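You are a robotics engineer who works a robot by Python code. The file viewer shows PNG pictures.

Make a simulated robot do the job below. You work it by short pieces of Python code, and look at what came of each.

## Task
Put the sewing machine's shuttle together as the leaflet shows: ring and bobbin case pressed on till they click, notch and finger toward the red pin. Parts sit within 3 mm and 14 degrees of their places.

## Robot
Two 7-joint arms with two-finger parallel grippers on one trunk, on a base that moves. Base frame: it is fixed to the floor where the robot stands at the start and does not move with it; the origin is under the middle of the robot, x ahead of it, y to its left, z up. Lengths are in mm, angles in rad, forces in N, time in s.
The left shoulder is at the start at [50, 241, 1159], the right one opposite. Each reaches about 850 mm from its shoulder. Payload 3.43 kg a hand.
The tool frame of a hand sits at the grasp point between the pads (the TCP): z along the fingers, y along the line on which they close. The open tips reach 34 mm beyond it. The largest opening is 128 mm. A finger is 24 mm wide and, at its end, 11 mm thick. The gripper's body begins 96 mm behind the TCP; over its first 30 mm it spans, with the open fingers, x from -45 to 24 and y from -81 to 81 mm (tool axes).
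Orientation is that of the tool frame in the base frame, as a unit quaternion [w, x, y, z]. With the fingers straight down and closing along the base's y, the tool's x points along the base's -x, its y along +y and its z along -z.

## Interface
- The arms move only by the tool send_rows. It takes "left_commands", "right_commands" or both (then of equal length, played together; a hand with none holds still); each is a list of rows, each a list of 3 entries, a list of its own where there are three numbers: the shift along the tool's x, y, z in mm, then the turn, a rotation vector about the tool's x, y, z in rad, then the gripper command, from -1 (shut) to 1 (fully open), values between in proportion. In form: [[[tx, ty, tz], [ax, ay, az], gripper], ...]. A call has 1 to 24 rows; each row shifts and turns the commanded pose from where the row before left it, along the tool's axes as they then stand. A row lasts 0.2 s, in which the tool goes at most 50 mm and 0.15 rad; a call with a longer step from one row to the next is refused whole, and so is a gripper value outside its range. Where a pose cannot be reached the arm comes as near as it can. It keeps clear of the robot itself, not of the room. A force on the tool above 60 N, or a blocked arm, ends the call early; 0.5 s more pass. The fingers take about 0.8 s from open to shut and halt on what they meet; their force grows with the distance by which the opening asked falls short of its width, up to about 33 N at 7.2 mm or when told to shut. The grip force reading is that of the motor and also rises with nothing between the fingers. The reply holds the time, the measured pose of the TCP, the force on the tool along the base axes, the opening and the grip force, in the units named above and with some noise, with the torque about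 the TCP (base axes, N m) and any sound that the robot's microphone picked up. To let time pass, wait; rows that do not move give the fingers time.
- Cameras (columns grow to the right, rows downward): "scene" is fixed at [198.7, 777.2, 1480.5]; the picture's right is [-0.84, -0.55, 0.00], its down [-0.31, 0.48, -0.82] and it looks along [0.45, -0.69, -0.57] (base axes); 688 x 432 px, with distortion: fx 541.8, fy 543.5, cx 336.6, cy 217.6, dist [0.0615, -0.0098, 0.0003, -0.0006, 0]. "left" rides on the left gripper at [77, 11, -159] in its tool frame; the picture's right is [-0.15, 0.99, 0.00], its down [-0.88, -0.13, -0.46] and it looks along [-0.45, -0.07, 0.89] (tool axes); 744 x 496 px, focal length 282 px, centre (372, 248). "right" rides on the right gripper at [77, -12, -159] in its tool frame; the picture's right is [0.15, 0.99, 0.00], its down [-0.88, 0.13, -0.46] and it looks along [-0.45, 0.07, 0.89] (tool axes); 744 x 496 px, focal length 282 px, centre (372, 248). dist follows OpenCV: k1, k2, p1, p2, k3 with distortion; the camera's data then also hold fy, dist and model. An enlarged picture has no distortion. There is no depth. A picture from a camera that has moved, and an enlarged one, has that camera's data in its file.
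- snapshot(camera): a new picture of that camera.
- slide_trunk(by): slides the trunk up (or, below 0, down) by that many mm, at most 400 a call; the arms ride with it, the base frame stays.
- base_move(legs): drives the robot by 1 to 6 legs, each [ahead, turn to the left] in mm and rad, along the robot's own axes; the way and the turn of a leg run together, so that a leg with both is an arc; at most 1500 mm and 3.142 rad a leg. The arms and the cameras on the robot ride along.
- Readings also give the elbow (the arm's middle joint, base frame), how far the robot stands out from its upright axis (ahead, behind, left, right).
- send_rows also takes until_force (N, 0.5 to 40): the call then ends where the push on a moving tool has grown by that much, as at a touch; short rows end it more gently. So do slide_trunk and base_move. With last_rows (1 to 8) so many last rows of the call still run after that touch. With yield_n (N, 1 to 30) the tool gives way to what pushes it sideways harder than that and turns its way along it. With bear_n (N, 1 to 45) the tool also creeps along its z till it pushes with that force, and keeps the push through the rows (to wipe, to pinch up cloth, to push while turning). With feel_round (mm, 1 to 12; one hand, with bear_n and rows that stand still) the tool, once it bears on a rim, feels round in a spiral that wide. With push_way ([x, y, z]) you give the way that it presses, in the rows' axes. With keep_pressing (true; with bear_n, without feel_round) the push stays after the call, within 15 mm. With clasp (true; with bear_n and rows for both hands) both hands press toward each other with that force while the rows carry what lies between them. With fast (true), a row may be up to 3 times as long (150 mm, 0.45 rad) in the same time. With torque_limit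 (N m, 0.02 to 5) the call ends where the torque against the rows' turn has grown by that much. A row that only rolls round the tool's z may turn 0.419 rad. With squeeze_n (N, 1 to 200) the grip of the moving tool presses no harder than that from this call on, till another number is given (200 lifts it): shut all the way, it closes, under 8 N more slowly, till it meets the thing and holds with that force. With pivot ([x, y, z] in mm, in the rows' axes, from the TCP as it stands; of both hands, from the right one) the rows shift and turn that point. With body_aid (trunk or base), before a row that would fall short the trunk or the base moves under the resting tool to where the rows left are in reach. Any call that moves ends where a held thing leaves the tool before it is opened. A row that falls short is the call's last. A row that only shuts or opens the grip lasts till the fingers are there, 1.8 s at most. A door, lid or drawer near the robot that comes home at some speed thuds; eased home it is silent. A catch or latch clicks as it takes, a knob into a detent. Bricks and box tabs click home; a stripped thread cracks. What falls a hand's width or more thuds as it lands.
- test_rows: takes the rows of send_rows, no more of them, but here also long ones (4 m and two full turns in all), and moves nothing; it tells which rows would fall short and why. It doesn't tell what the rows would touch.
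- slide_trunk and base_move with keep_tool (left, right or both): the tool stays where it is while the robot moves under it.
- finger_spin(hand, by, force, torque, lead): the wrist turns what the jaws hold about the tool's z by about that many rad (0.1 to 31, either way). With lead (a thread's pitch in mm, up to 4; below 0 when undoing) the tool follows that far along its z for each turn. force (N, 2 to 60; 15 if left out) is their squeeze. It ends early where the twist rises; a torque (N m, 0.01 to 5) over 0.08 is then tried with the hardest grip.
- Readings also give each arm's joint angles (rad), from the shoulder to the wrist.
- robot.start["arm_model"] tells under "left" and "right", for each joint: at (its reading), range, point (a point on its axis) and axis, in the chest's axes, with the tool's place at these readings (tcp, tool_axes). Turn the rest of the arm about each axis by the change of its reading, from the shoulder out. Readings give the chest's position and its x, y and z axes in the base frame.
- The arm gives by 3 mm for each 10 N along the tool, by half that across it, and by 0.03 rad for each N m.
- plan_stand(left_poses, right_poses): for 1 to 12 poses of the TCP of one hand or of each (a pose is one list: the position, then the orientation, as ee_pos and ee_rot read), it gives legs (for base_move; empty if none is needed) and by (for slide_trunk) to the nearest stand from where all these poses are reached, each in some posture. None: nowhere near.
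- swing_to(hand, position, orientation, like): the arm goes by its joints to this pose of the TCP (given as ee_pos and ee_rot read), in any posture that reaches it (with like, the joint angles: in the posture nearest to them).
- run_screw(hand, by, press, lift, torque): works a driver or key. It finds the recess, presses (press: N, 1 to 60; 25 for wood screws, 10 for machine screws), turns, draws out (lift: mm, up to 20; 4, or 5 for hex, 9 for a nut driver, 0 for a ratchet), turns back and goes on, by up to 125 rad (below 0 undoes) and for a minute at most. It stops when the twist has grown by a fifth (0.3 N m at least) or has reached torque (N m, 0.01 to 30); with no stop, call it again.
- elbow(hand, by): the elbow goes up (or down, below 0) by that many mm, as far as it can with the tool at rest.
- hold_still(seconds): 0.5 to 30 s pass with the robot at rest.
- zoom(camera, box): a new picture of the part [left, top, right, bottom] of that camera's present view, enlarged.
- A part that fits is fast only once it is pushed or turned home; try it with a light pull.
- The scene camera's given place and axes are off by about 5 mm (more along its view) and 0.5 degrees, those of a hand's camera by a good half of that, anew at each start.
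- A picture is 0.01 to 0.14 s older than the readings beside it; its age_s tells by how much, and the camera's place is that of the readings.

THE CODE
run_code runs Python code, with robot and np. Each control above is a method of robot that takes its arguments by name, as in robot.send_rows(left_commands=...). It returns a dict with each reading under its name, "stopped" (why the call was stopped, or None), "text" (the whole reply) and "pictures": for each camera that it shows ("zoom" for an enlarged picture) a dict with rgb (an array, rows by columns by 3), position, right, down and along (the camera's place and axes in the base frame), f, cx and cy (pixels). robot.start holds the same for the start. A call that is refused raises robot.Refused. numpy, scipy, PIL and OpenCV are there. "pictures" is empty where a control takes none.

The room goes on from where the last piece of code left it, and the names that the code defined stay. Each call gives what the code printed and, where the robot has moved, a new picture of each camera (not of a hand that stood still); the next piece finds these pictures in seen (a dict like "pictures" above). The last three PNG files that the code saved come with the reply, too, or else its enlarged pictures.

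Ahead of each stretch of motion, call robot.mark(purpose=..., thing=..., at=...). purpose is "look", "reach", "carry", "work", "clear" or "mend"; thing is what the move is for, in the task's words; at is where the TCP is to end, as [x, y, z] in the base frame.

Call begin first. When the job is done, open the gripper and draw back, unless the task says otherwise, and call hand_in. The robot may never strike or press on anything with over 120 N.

Request:
begin()

```text
The code runs in /workdir/runs/start0.
time_s: 0.0
left_ee_pos: [307.8, 211.1, 1192.9]
left_ee_rot: [0.0, -0.001, 1.0, 0.001]
left_ft_force: [0.6, -0.2, 0.0]
left_torque: [0.0, -0.02, 0.04]
left_gripper_width: 128.2
left_grip_force: 0.1
left_joint angles: [-0.244, 2.391, 0.925, 1.95, -0.635, 1.665, -2.217]
left_elbow: [116.9, 440.6, 1384.4]
right_ee_pos: [349.2, -131.1, 1163.5]
right_ee_rot: [0.0, 0.0, 1.0, 0.0]
right_ft_force: [0.0, -0.7, 0.9]
right_torque: [0.02, -0.03, -0.02]
right_gripper_width: 127.8
right_grip_force: 0.0
right_joint angles: [1.944, 0.576, -1.192, 1.847, -1.065, 2.011, -1.693]
right_elbow: [299.8, -394.6, 1263.1]
trunk travel left (down, up): [-330.0, 71.0]
robot x, y, heading: [3.1, -1.8, 0.002]
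stands out: [394.0, 280.0, 513.0, 461.0]
chest position: [0.7, 0.1, 1158.2]
chest axes: [[1.0, 0.0, 0.0], [0.0, 1.0, 0.0], [0.0, 0.0, 1.0]]
at 0 s; pictures: scene, right, left
```

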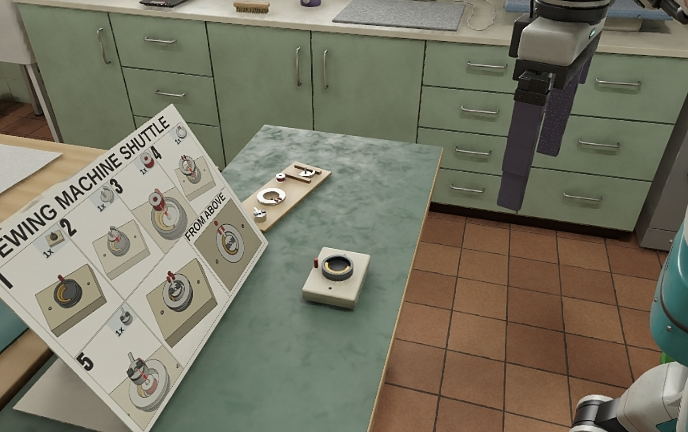

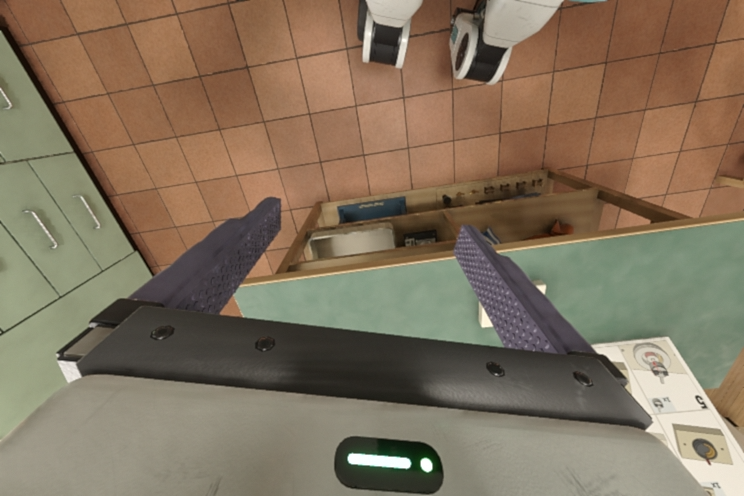

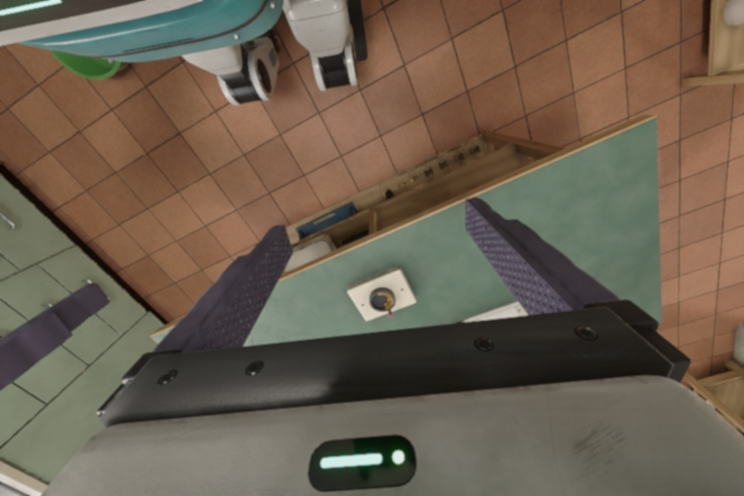

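```python
from PIL import Image
import cv2
def save(rgb,name): Image.fromarray(np.asarray(rgb).astype(np.uint8)).save(name)
r=robot.zoom(camera="scene",box=[0,90,280,432]); z=r["pictures"]["zoom"]; print(z["rgb"].shape, {k:v for k,v in z.items() if k!='rgb'}); save(z["rgb"],"leaf.png")
r=robot.zoom(camera="scene",box=[235,150,345,240]); z=r["pictures"]["zoom"]; Ztray=z; save(z["rgb"],"tray.png")
r=robot.zoom(camera="scene",box=[285,235,385,315]); z=r["pictures"]["zoom"]; Zbase=z; save(z["rgb"],"base.png")
print(r["text"]); print(robot.start.keys()); print(robot.start["arm_model"])
```

```text
(433, 688, 3) {'position': array([ 198.7,  777.2, 1480.5]), 'right': array([-0.8373, -0.5468,  0.    ]), 'down': array([-0.3111,  0.4764, -0.8224]), 'along': array([ 0.4496, -0.6886, -0.5689]), 'f': 693.9, 'cx': 441.1, 'cy': 162.2, 'age_s': 0.046}
5.44 times; it has an f, cx and cy of its own
dict_keys(['stopped', 'text', 'time_s', 'left_ee_pos', 'left_ee_rot', 'left_ft_force', 'left_torque', 'left_gripper_width', 'left_grip_force', 'left_joint angles', 'left_elbow', 'right_ee_pos', 'right_ee_rot', 'right_ft_force', 'right_torque', 'right_gripper_width', 'right_grip_force', 'right_joint angles', 'right_elbow', 'trunk travel left (down, up)', 'robot x, y, heading', 'stands out', 'chest position', 'chest axes', 'pictures', 'arm_model'])
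{'left': {'at': [-0.2447, 2.39093, 0.9259, 1.94988, -0.636, 1.66487, -2.21604], 'range': [[-1.15192, 2.96706], [-0.40143, 2.56563], [-2.56563, 2.56563], [0.03491, 2.51327], [-2.86234, 2.86234], [-2.00713, 2.00713], [-3.00197, 3.00197]], 'point': [[50.0, 176.8, 0.0], [50.0, 241.2, 0.0], [66.5, 304.6, 66.0], [119.2, 440.9, 227.6], [185.3, 372.9, 252.6], [307.5, 210.7, 271.7], [307.5, 210.7, 216.7]], 'axis': [[0.0, -1.0, 0.0], [0.9702, 0.0, -0.2422], [-0.1771, -0.6821, -0.7095], [0.676, 0.4396, -0.5914], [-0.599, 0.7953, -0.0935], [0.7988, 0.6016, -0.0001], [0.0002, -0.0002, 1.0]], 'slides': [False, False, False, False, False, False, False], 'tcp': [307.4, 210.7, 35.7], 'tool_axes': [[-1.0, -0.0003, 0.0002], [-0.0003, 1.0, 0.0002], [-0.0002, 0.0002, -1.0]]}, 'right': {'at': [1.94377, 0.57648, -1.19171, 1.84673, -1.0643, 2.00992, -1.69262], 'range': [[-1.15192, 2.96706], [-0.40143, 2.56563], [-2.56563, 2.56563], [0.03491, 2.51327], [-2.86234, 2.86234], [-2.00713, 2.00713], [-3.00197, 3.00197]], 'point': [[50.0, -176.7, 0.0], [50.0, -241.1, 0.0], [122.6, -291.8, 28.4], [298.8, -394.5, 105.3], [326.3, -314.6, 155.0], [349.0, -131.4, 241.8], [349.0, -131.4, 186.8]], 'axis': [[0.0, -1.0, 0.0], [0.3645, 0.0, -0.9312], [0.7807, -0.5451, 0.3056], [-0.5264, -0.3102, 0.7916], [0.1113, 0.8979, 0.4259], [-0.9925, 0.1226, 0.0009], [-0.0008, 0.0009, -1.0]], 'slides': [False, False, False, False, False, False, False], 'tcp': [348.8, -131.2, 5.8], 'tool_axes': [[-1.0, 0.0011, 0.0008], [0.0011, 1.0, 0.0009], [-0.0008, 0.0009, -1.0]]}}
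at 0 s; pictures: leaf.png, tray.png, base.png
```

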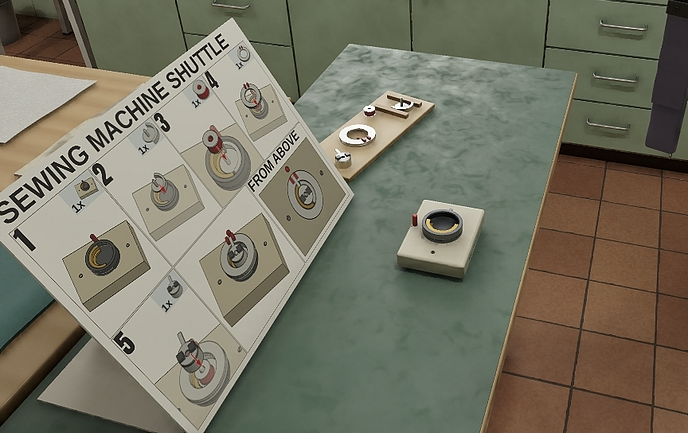

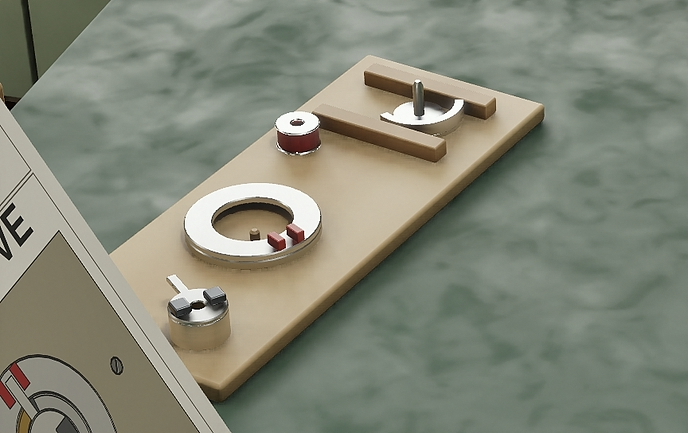

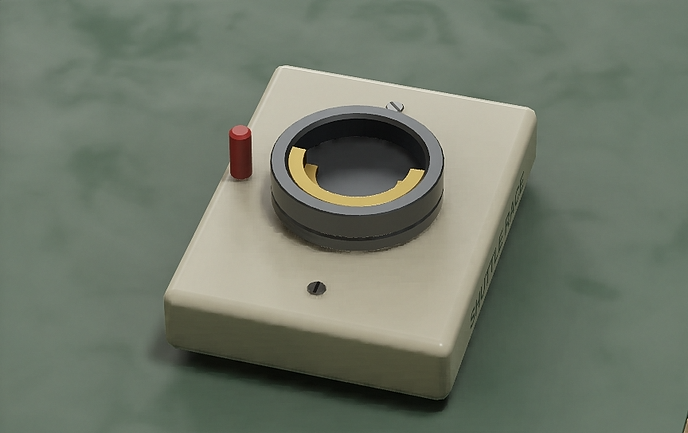

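```python
def zoom(cam,box,name=None,scale=1):
    r=robot.zoom(camera=cam,box=[int(b) for b in box]); z=r["pictures"]["zoom"]
    if name:
        im=Image.fromarray(z["rgb"].astype(np.uint8))
        if scale!=1: im=im.resize((int(im.width*scale),int(im.height*scale)),Image.LANCZOS)
        im.save(name)
    return z
zoom("scene",[20,215,160,325],"a.png",2)
zoom("scene",[80,140,210,260],"b.png",2)
zoom("scene",[150,105,275,215],"c.png",2)
```

```text
at 0 s; pictures: a.png, b.png, c.png
```

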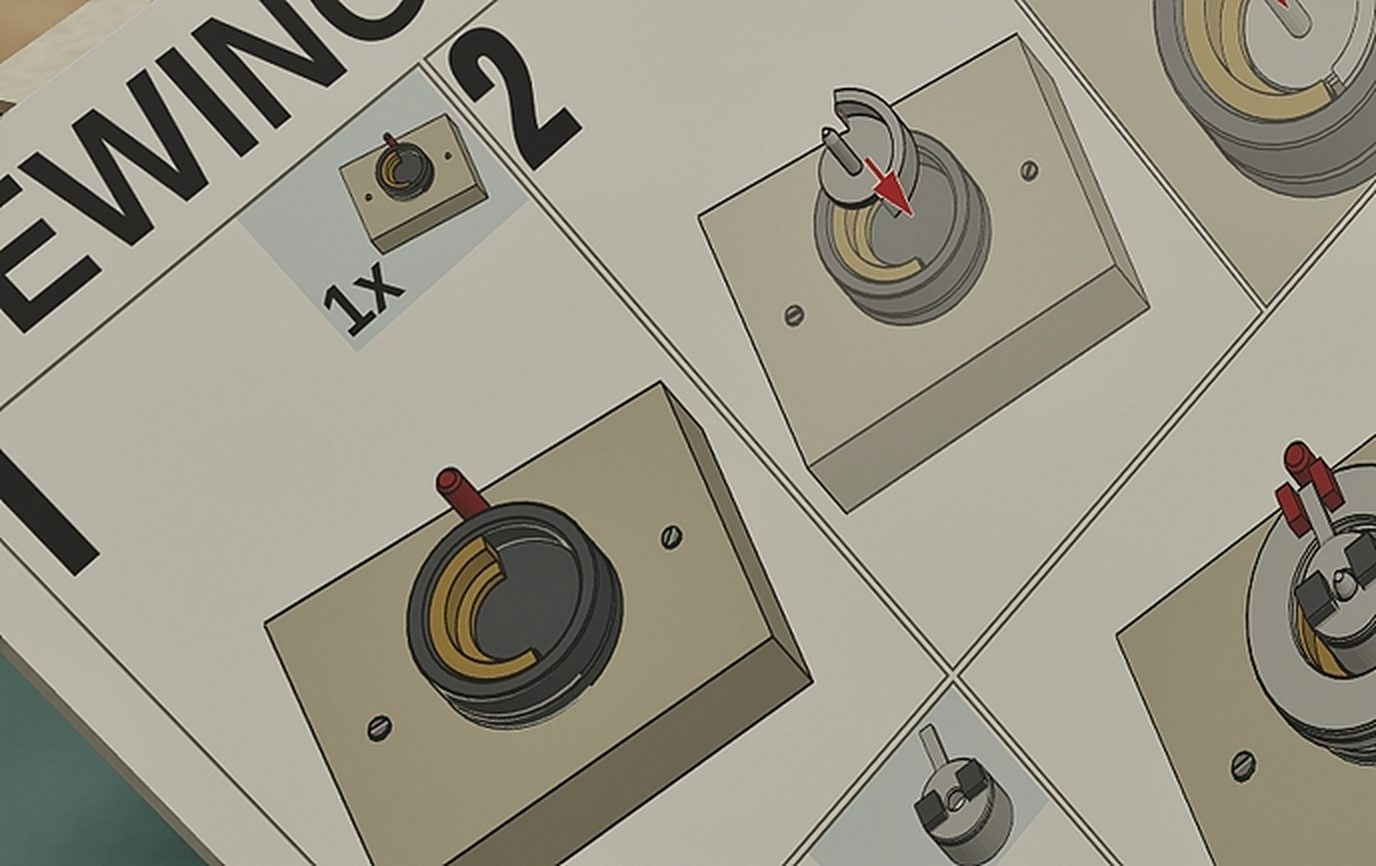

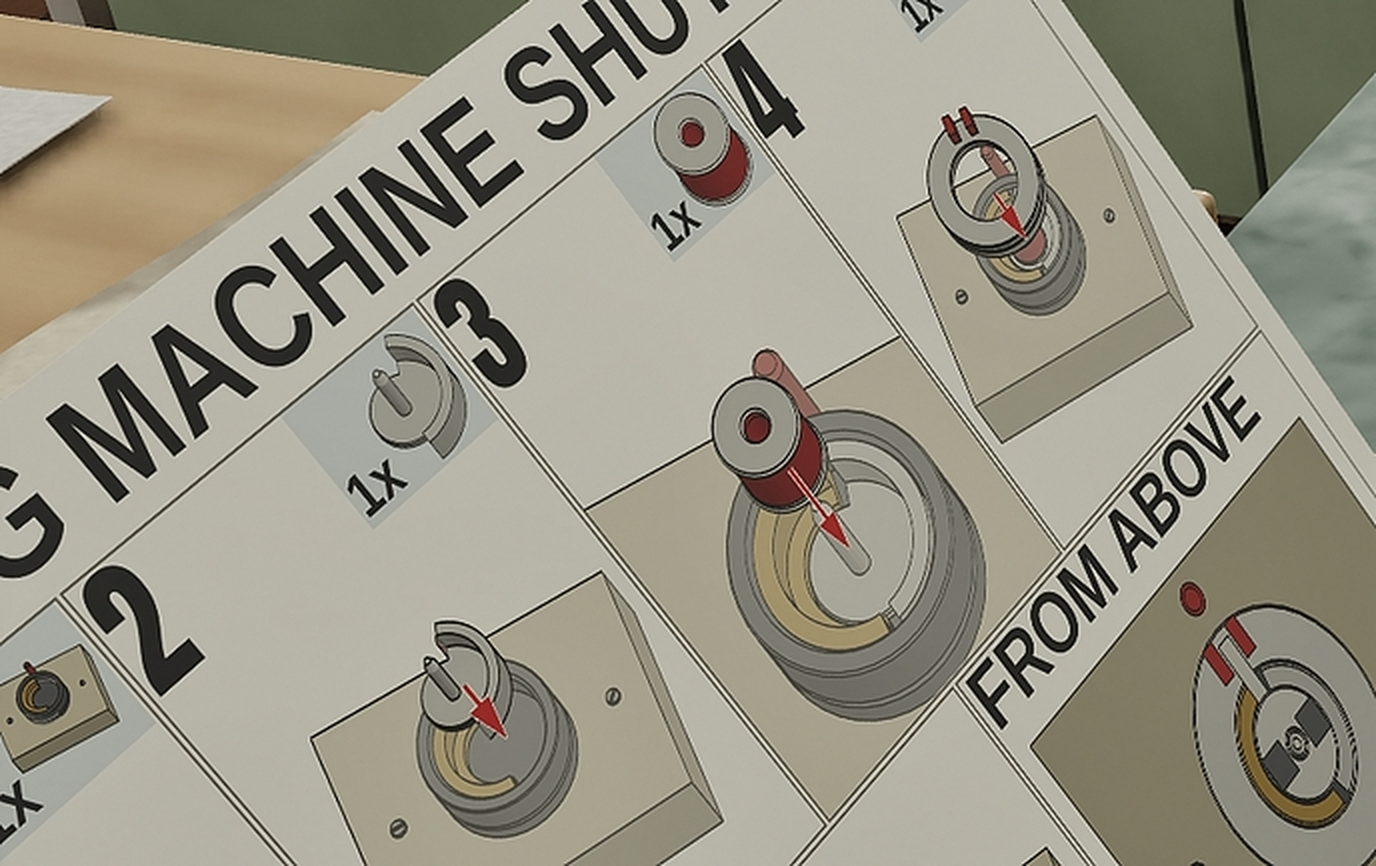

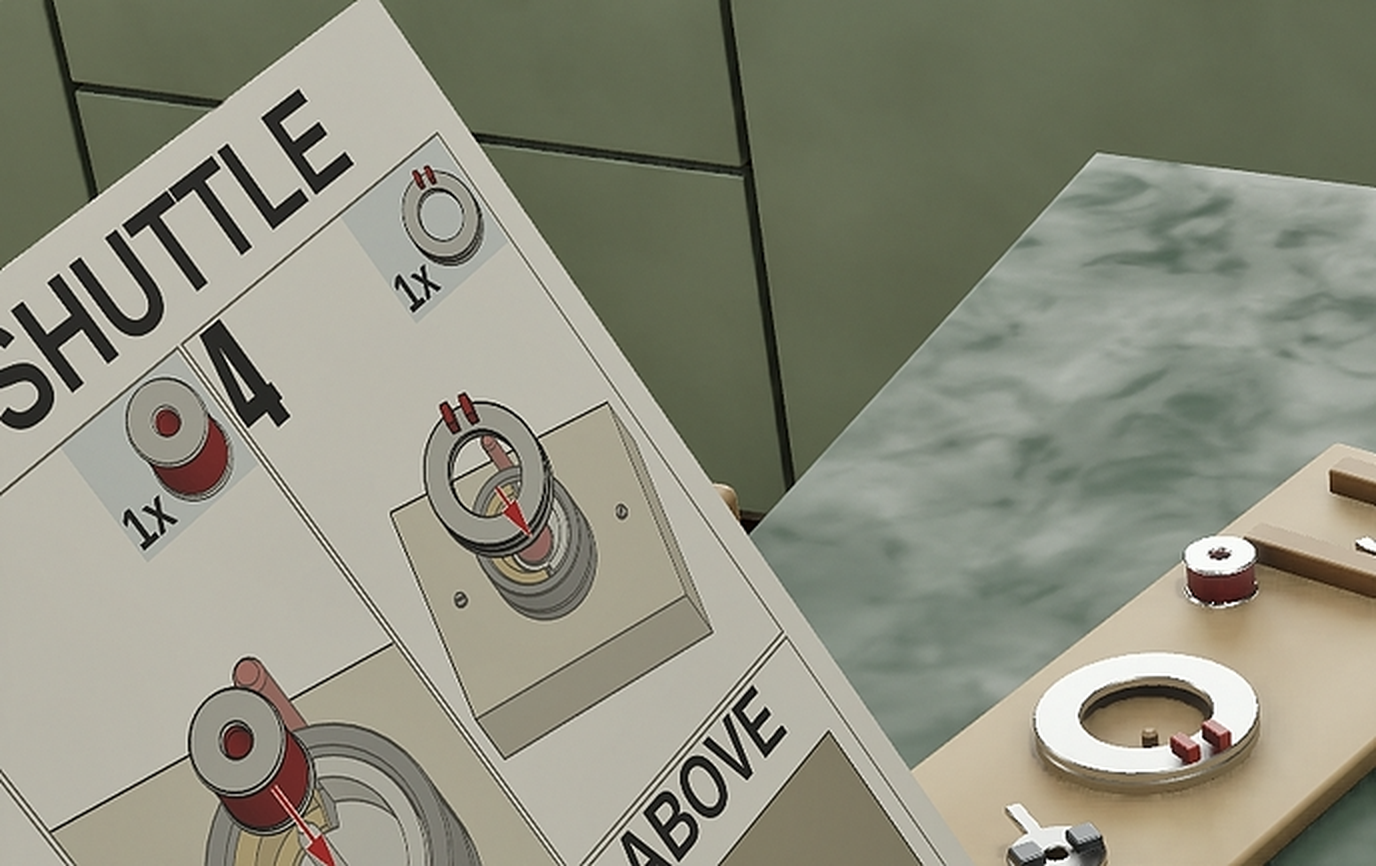

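```python
zoom("scene",[85,305,215,425],"a.png",2)
zoom("scene",[130,255,230,335],"b.png",2)
zoom("scene",[180,195,280,290],"c.png",2)
```

```text
at 0 s; pictures: a.png, b.png, c.png
```

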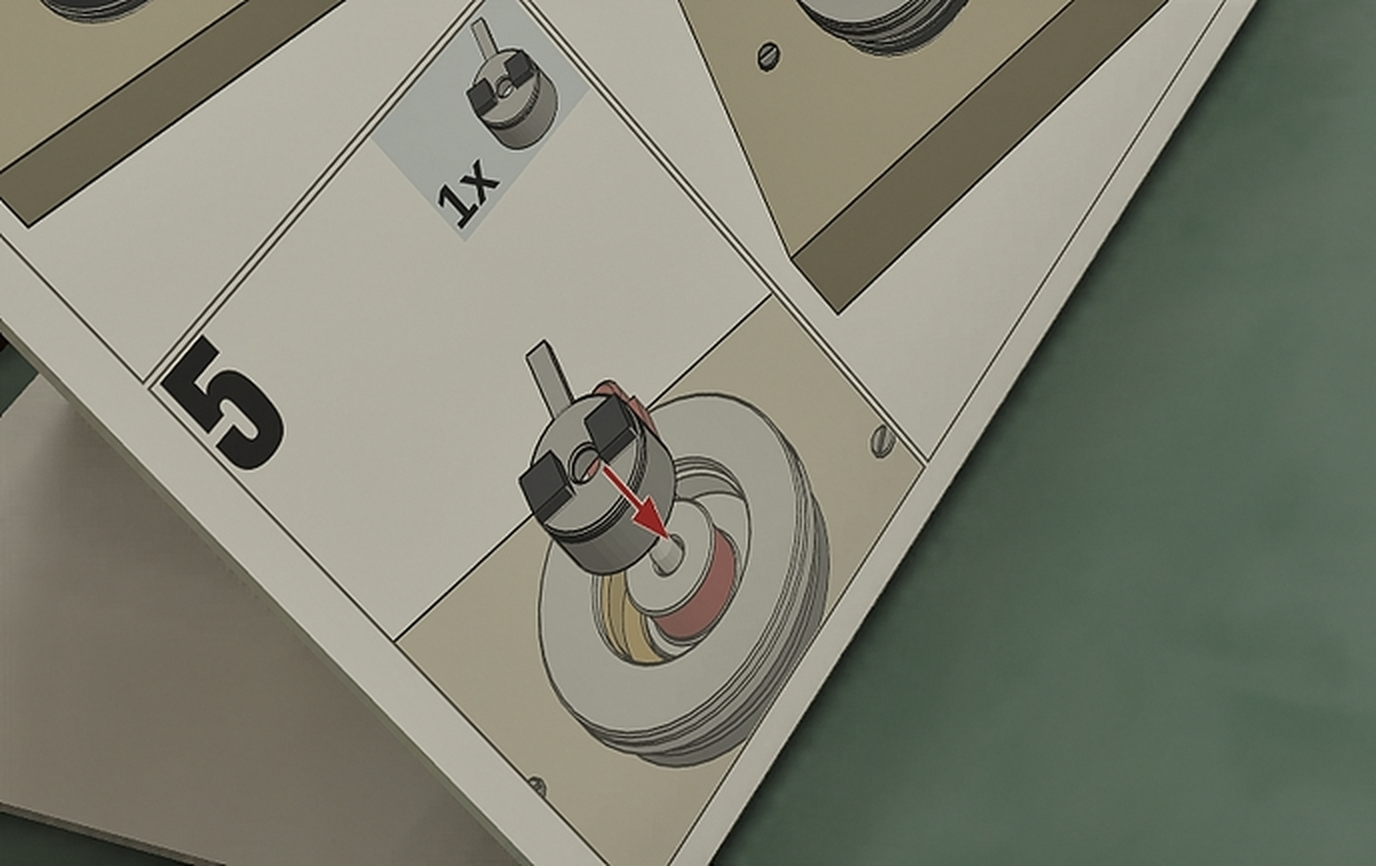

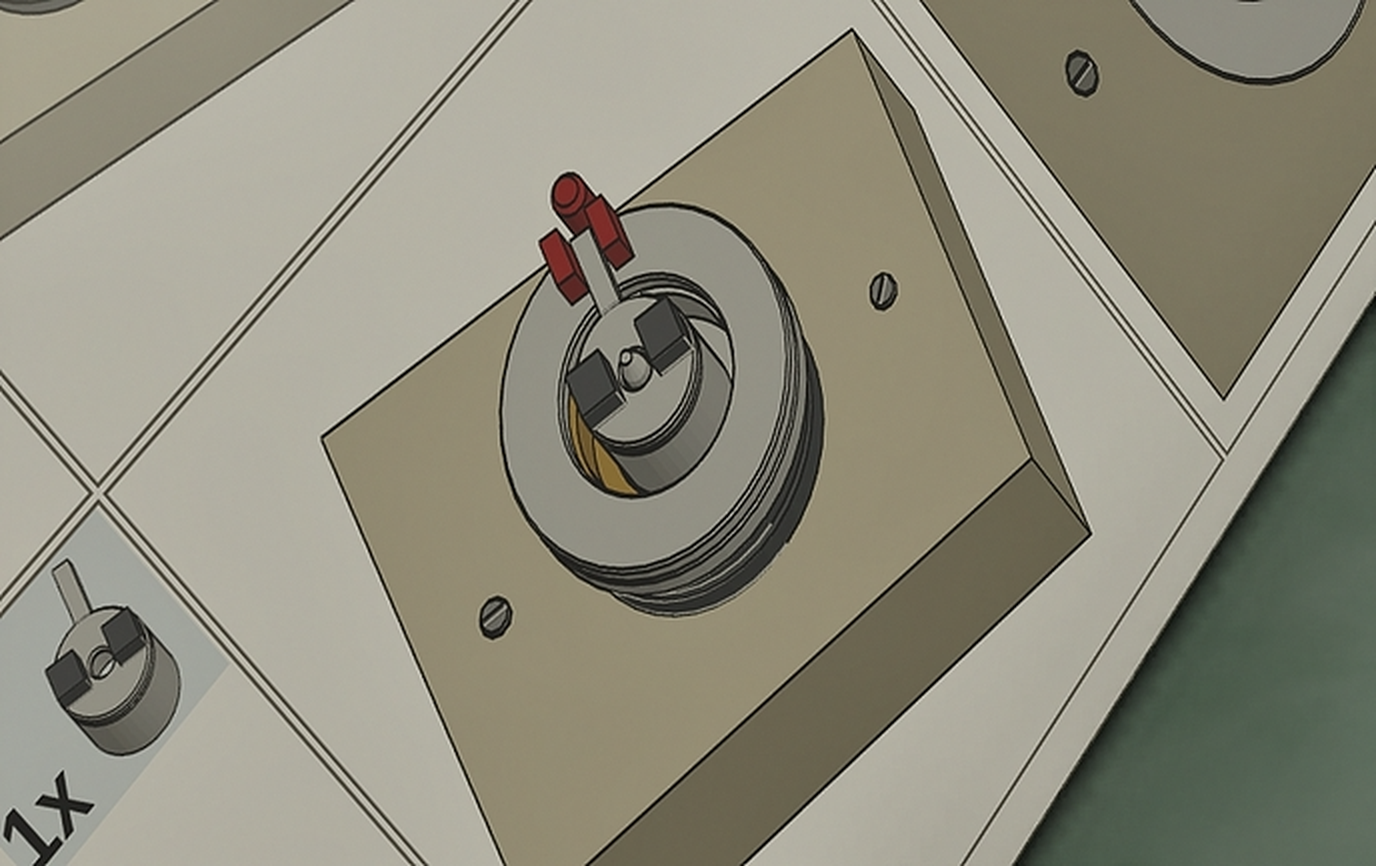

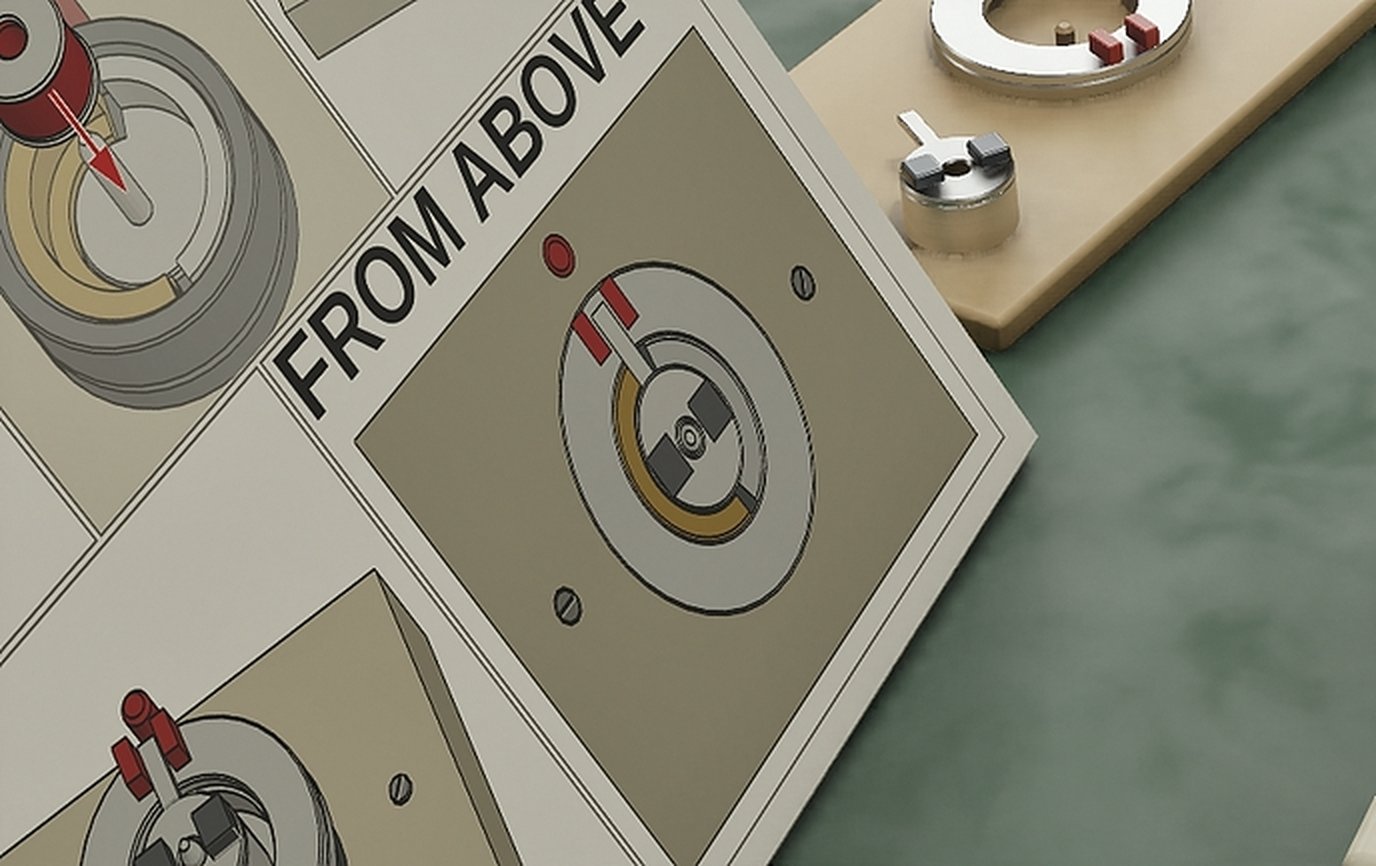

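```python
ZL=zoom("left",[335,255,440,330],"a.png",1.5); print({k:v for k,v in ZL.items() if k!='rgb'}, ZL['rgb'].shape)
ZS=zoom("scene",[290,240,380,312],"b.png",1.5); print({k:v for k,v in ZS.items() if k!='rgb'}, ZS['rgb'].shape)
ZR=zoom("right",[450,250,600,350],"c.png",1.5); print({k:v for k,v in ZR.items() if k!='rgb'}, ZR['rgb'].shape)
```

```text
{'position': array([ 229.6,  222.2, 1351.5]), 'right': array([ 1.461e-01,  9.893e-01, -8.000e-04]), 'down': array([ 0.8803, -0.1296,  0.4565]), 'along': array([ 0.4514, -0.0675, -0.8897]), 'f': 1867.1, 'cx': 269.5, 'cy': -46.3, 'age_s': 0.02} (496, 744, 3)
{'position': array([ 198.7,  777.2, 1480.5]), 'right': array([-0.8373, -0.5468,  0.    ]), 'down': array([-0.3111,  0.4764, -0.8224]), 'along': array([ 0.4496, -0.6886, -0.5689]), 'f': 3277.1, 'cx': 353.5, 'cy': -135.2, 'age_s': 0.046} (433, 688, 3)
{'position': array([ 271.3, -144.4, 1324. ]), 'right': array([-1.463e-01,  9.893e-01,  5.000e-04]), 'down': array([0.8812, 0.1301, 0.4545]), 'along': array([ 0.4496,  0.0669, -0.8907]), 'f': 1400.3, 'cx': -386.9, 'cy': -9.9, 'age_s': 0.025} (496, 744, 3)
at 0 s; pictures: a.png, b.png, c.png
```

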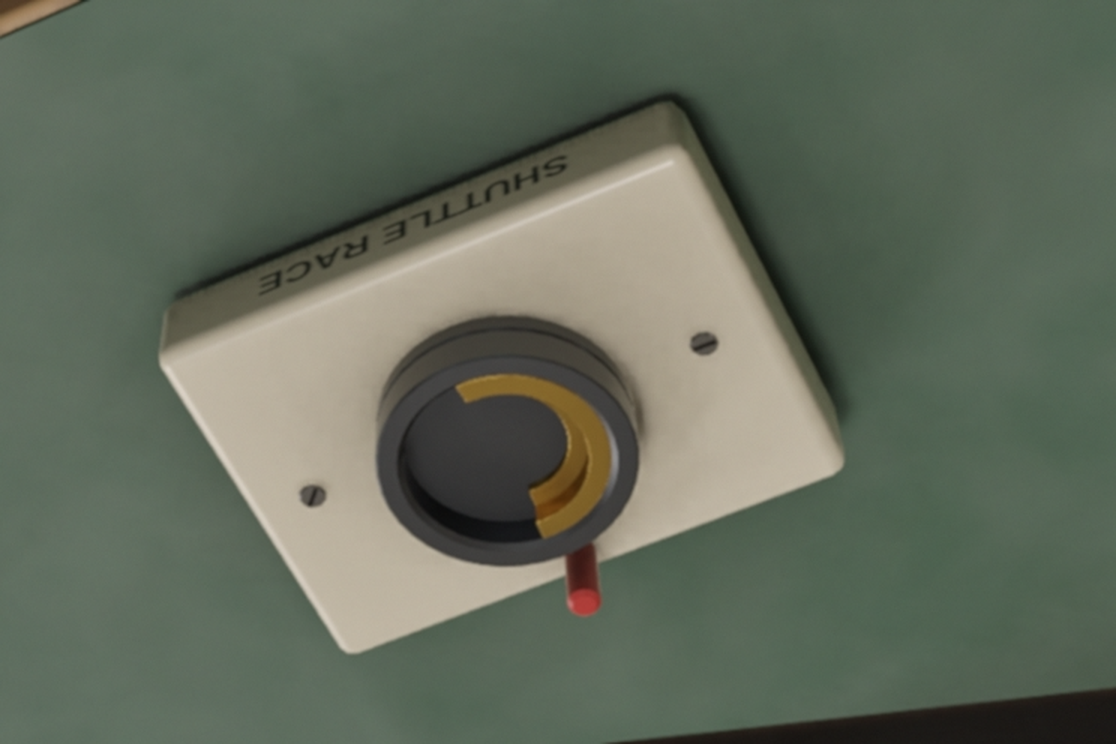

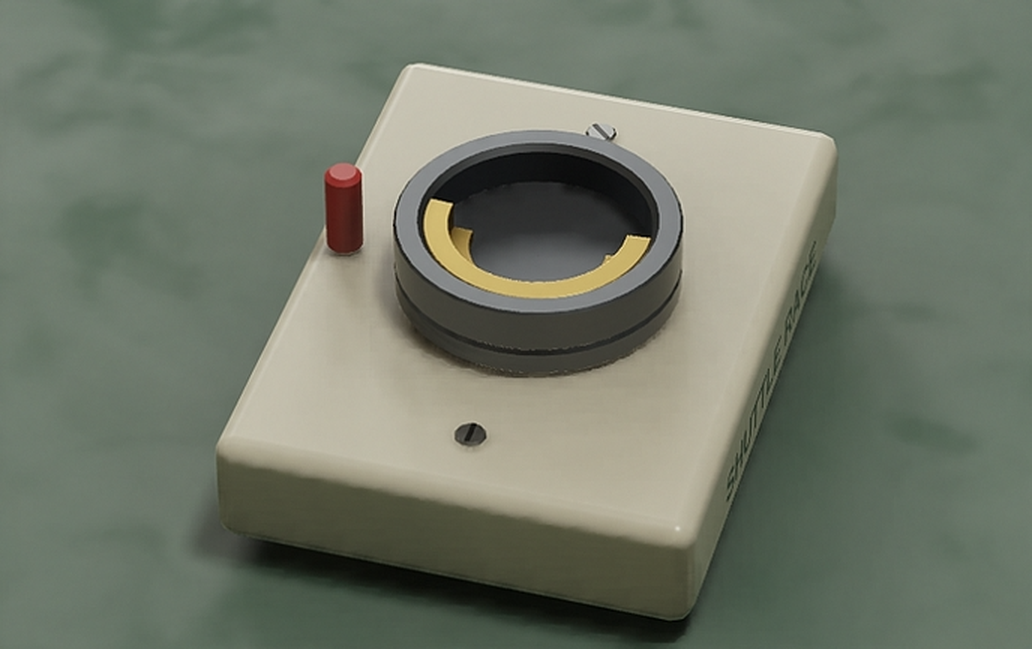

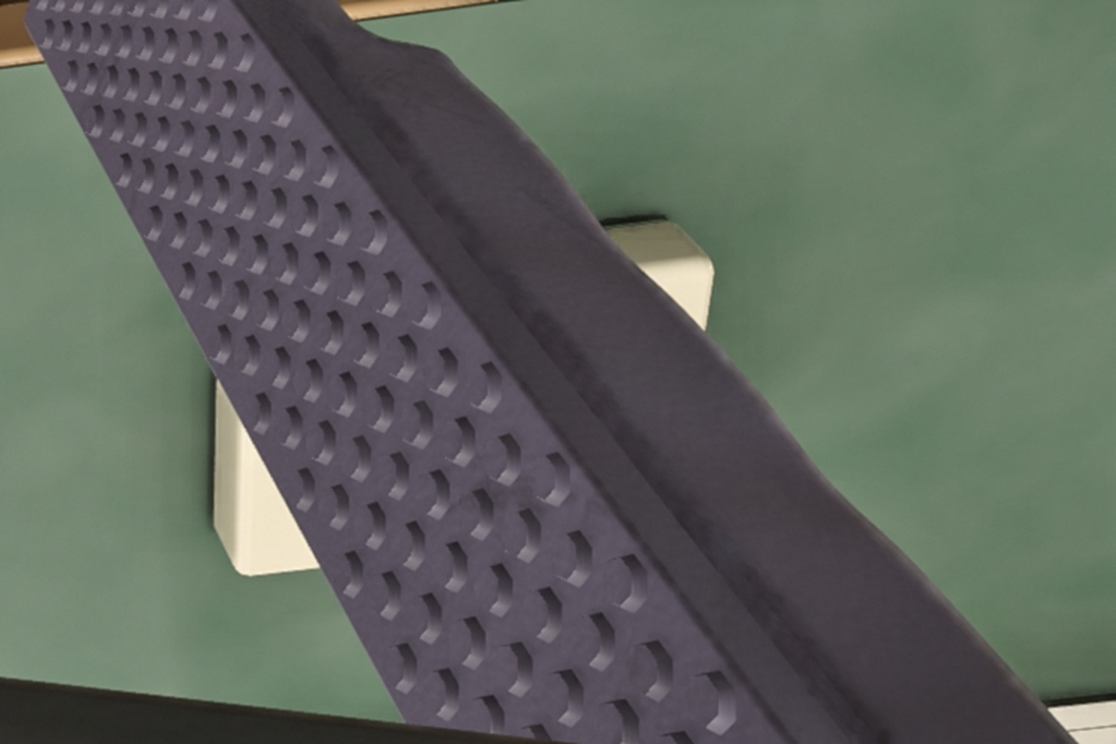

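```python
np.set_printoptions(precision=2,suppress=True,linewidth=150)
def ray(c,u,v,s=1):
    u=(u+0.5)/s-0.5; v=(v+0.5)/s-0.5
    d=np.array(c['along'])+np.array(c['right'])*(u-c['cx'])/c['f']+np.array(c['down'])*(v-c['cy'])/c['f']
    return np.array(c['position'],float), d/np.linalg.norm(d)
def tri(*rays):
    A=np.zeros((3,3));b=np.zeros(3)
    for o,d in rays:
        M=np.eye(3)-np.outer(d,d);A+=M;b+=M@o
    p=np.linalg.solve(A,b)
    return p,[round(float(np.linalg.norm(np.cross(p-o,d))),2) for o,d in rays]
def onz(c,u,v,z,s=1):
    o,d=ray(c,u,v,s); return o+d*(z-o[2])/d[2]
def proj(c,P,s=1):
    P=np.atleast_2d(P)-np.array(c['position'])
    zz=P@np.array(c['along'])
    uv=np.stack([c['cx']+c['f']*(P@np.array(c['right']))/zz, c['cy']+c['f']*(P@np.array(c['down']))/zz],1)
    return (uv+0.5)*s-0.5
for n,a,b in [("screwL",(704,343),(470,433)),("screwR",(313,496),(601,131)),("pin",(585,602),(343,171)),("race",(508,461),(538,221)),("cornerNL",(678,155),(685,535)),("cornerFL",(842,466),(222,441)),("cornerFR",(348,652),(410,66)),("cornerNR",(162,361),(830,136))]:
    print(n,tri(ray(ZL,*a,1.5),ray(ZS,*b,1.5)))
ZT1=zoom("scene",[268,155,335,200],"a.png",2);ZT2=zoom("scene",[238,180,302,230],"b.png",2)
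print(ZT1['f'],ZT2['f'])
```

```text
screwL (array([566.54, 233.  , 887.75]), [0.49, 0.49])
screwR (array([592.2 , 149.06, 889.22]), [0.59, 0.59])
pin (array([615.07, 202.18, 904.99]), [0.82, 0.82])
race (array([579.35, 191.06, 901.76]), [0.56, 0.56])
cornerNL (array([522.15, 232.42, 885.92]), [0.0, 0.0])
cornerFL (array([602.69, 258.22, 886.71]), [0.81, 0.81])
cornerFR (array([636.69, 149.35, 886.53]), [0.39, 0.39])
cornerNR (array([555.7 , 123.98, 887.08]), [0.68, 0.68])
5236.3 4708.5
at 0 s; pictures: a.png, b.png
```

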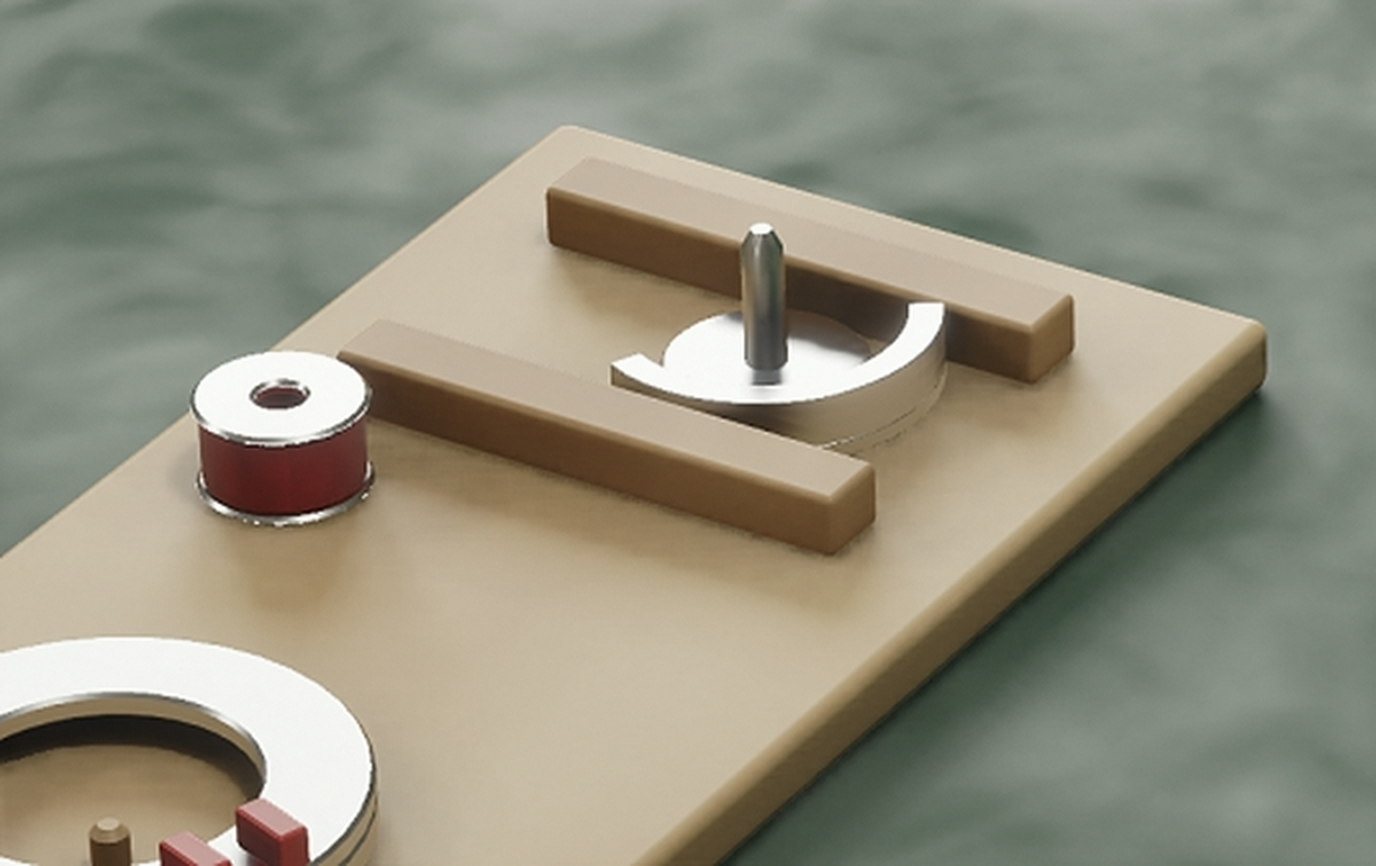

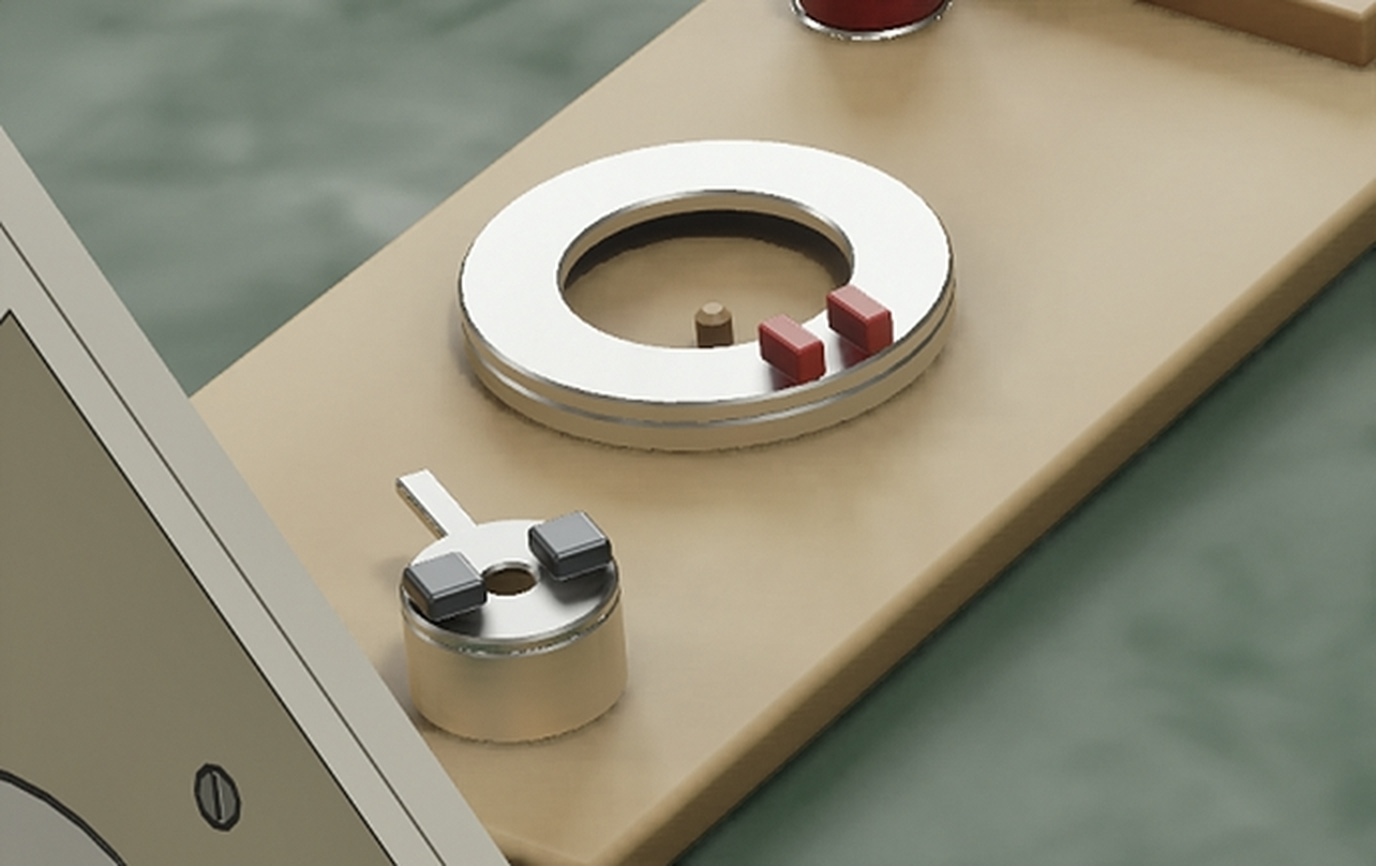

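```python
def zat(c,u,v,xy,s=1):
    o,d=ray(c,u,v,s); t=((np.array(xy[:2])-o[:2])@d[:2])/(d[:2]@d[:2]); return o+t*d
print("table by block corner", zat(ZS,682,619,(522.5,233),1.5), zat(ZS,224,529,(602.7,259),1.5))
print(tri(ray(ZL,672,100,1.5),ray(ZS,684,618,1.5),ray(ZR,676,221,1.5)))
T=861
c=onz(ZT1,1266,386,T,2); print(c, zat(ZT1,1266,326,c,2))
TT=T+8
print("tray",onz(ZT1,566,125,TT,2),onz(ZT1,1266,326,TT,2),onz(ZT2,605,858,TT,2))
for zz in (TT+2,TT+3):
    h=onz(ZT1,765,358,zz,2);print("hook stud base",h, zat(ZT1,761,228,h,2))
b=onz(ZT1,286,478,TT,2);print("bob",b,zat(ZT1,281,395,b,2))
c=onz(ZT2,519,679,TT,2);print("case",c,zat(ZT2,510,578,c,2))
r=onz(ZT2,710,315,TT,2);print("ring",r,zat(ZT2,706,269,r,2))
for nm,P,w,C in [("bob",b,182,ZT1),("stud",h,44,ZT1),("disc",h,208,ZT1),("case",c,220,ZT2),("ring",r,497,ZT2),("ringin",r,295,ZT2)]:
    print(nm, w/2/C['f']*((P-C['position'])@C['along']))
print("race",290/1.5/ZS['f']*((np.array([579,191,902])-ZS['position'])@ZS['along']))
S0=robot.start['pictures']['scene']; print({k:v for k,v in S0.items() if k!='rgb'})
print("leaf bottom right",onz(S0,268,243,T),"bottom left",onz(S0,143,440,T))
print("table corners",onz(S0,264,125,T),onz(S0,443,147,T),onz(S0,368,430,T))
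ZL2=zoom("left",[440,270,560,350],"a.png",1.5);ZR2=zoom("right",[570,320,744,496],"b.png",1.5)
```

```text
table by block corner [522.13 232.78 866.04] [602.98 259.22 866.95]
(array([525.23, 229.78, 860.45]), [3.34, 1.97, 2.26])
[ 790.46 -107.75  861.  ] [ 790.43 -107.77  869.08]
tray [ 888.06 -102.13  869.  ] [ 790.51 -107.89  869.  ] [774.81 145.54 869.  ]
hook stud base [833.07 -67.08 871.  ] [832.99 -67.14 888.2 ]
hook stud base [832.03 -65.69 872.  ] [831.95 -65.75 889.17]
bob [864.94 -17.84 869.  ] [864.88 -17.89 879.93]
case [805.09 123.91 869.  ] [805.02 123.84 882.87]
ring [835.2   51.97 869.  ] [835.22  51.99 875.55]
bob 20.765606338038356
stud 5.089366379779402
disc 24.0588228862299
case 25.006010370797544
ring 59.8197857086686
ringin 35.5067138512218
race 53.316889221161
{'position': array([ 198.7,  777.2, 1480.5]), 'right': array([-0.84, -0.55,  0.  ]), 'down': array([-0.31,  0.48, -0.82]), 'along': array([ 0.45, -0.69, -0.57]), 'f': 541.8, 'cx': 336.6, 'cy': 217.6, 'fy': 543.5, 'dist': array([ 0.06, -0.01,  0.  , -0.  ,  0.  ]), 'model': 'radial', 'age_s': 0.046}
leaf bottom right [750.46 168.33 861.  ] bottom left [623.16 573.78 861.  ]
table corners [1088.11 -230.49  861.  ] [ 635.69 -374.04  861.  ] [392.7  406.37 861.  ]
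at 0 s; pictures: a.png, b.png
```

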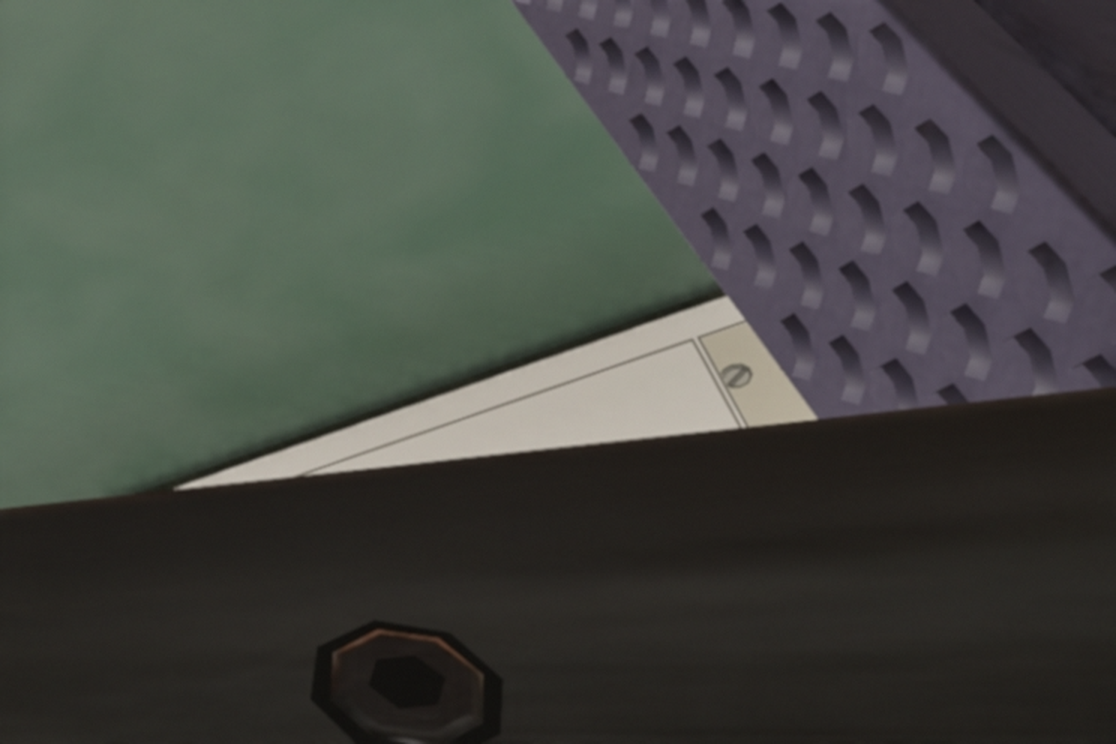

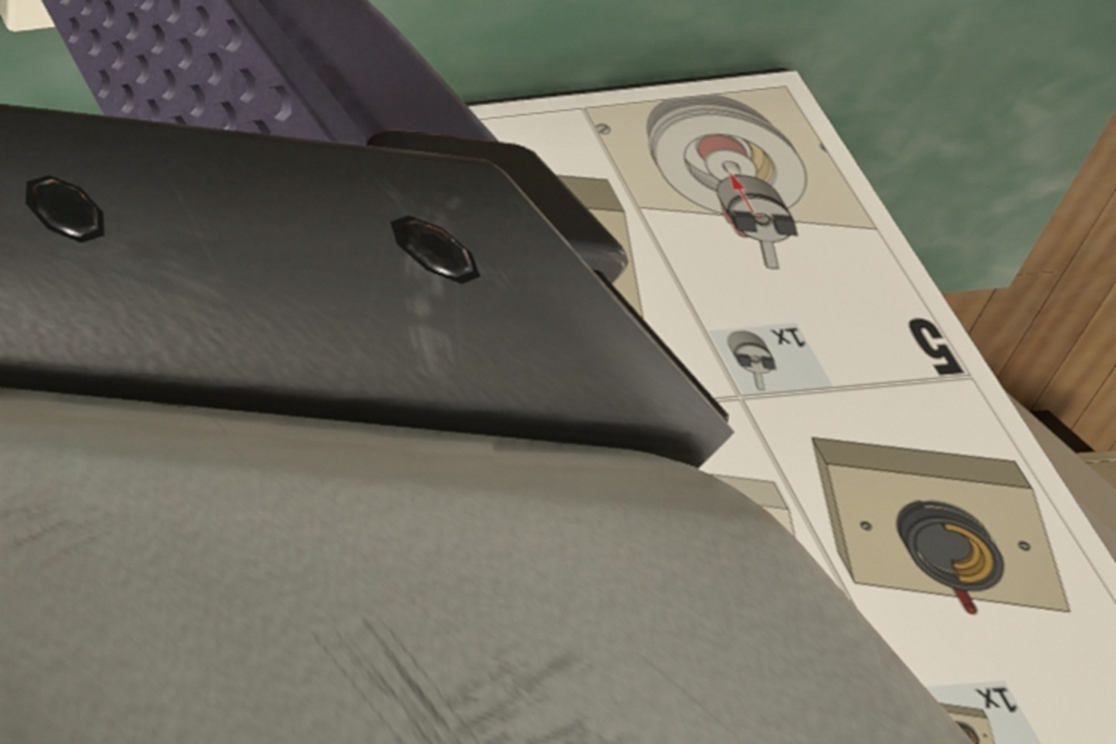

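```python
from scipy.spatial.transform import Rotation as Rot, Slerp
def Rdown(yaw):  # yaw deg: direction in which the tool's -x points
    return Rot.from_euler('z',yaw,degrees=True)*Rot.from_quat([0,1,0,0])
def q_wxyz(R): q=R.as_quat(); return [q[3],q[0],q[1],q[2]]
def R_of(q): return Rot.from_quat([q[1],q[2],q[3],q[0]])
def ang(v): return float(np.degrees(np.arctan2(v[1],v[0])))
e1=onz(ZT1,613,363,TT+9,2);e2=onz(ZT1,943,304,TT+9,2); print(e1,e2,ang(e1-h),ang(e2-h),ang(e2-e1),np.linalg.norm(e1-e2))
n1=onz(ZT2,791,331,TT+11,2);n2=onz(ZT2,860,302,TT+11,2);print("notch",n1,n2,ang((n1+n2)/2-r),ang(n2-n1))
f1=onz(ZT2,413,474,TT+14,2);print("finger",f1,ang(f1-c),np.linalg.norm((f1-c)[:2]))
U=np.array([np.cos(np.radians(17.3)),np.sin(np.radians(17.3)),0]);V=np.array([-U[1],U[0],0])
ZZ=zoom("scene",[0,90,280,432])
br=onz(ZZ,353,196,863);o,d=ray(ZZ,232,17);tr=o+d*((br-o)@V)/(d@V);print("leaf",br,tr,br@U,br@V,tr@U,np.linalg.norm(tr-br))
R0=robot.start['pictures']['right'];L0=robot.start['pictures']['left']
print("wheels",tri(ray(R0,385,66),ray(L0,245,102)),tri(ray(R0,480,82),ray(L0,338,87)))
print("shelf corner",tri(ray(R0,545,170),ray(L0,483,132)),"table edge",onz(L0,655,117,863)@U,onz(R0,243,284,863)@U)
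def pose(p,yaw): return list(map(float,p))+q_wxyz(Rdown(yaw))
P=[pose([833,-67,915],0),pose([865,-18,910],0),pose([835,52,905],80),pose([805,124,910],-25),pose([579,191,935],17),pose([579,191,1000],17),pose([865,-18,990],0)]
print(robot.plan_stand(right_poses=P)['text'])
print(robot.plan_stand(left_poses=P)['text'])
```

```text
[839.68 -46.95 878.  ] [815.85 -78.7  878.  ] 67.79552928542472 -141.20285543213313 -126.88866656158727 39.70416095770836
notch [813.55  62.53 880.  ] [810.67  53.06 880.  ] 165.83135699240418 -106.93152291140692
finger [827.86 113.66 883.  ] -24.224508081282757 24.97455247147884
leaf [747.04 172.87 863.  ] [ 888.07  216.8  1123.85] 764.6489918021562 -57.099931383684364 912.367196397849 299.77633982017863
wheels (array([ 178.45, -124.22,  475.34]), [3.05, 3.05]) (array([176.71, 133.92, 450.28]), [0.6, 0.6])
shelf corner (array([421.97, 702.07, -26.78]), [4.17, 4.17]) table edge 495.1341677636319 487.70022169678003
legs: [[0.0, 0.321], [237.2, 0.0], [0.0, 0.202]]
by: 0.0
legs: [[0.0, -0.644], [375.0, 0.0], [0.0, 0.382]]
by: 0.0
at 0 s; pictures: scene, 018_zoom.png
```

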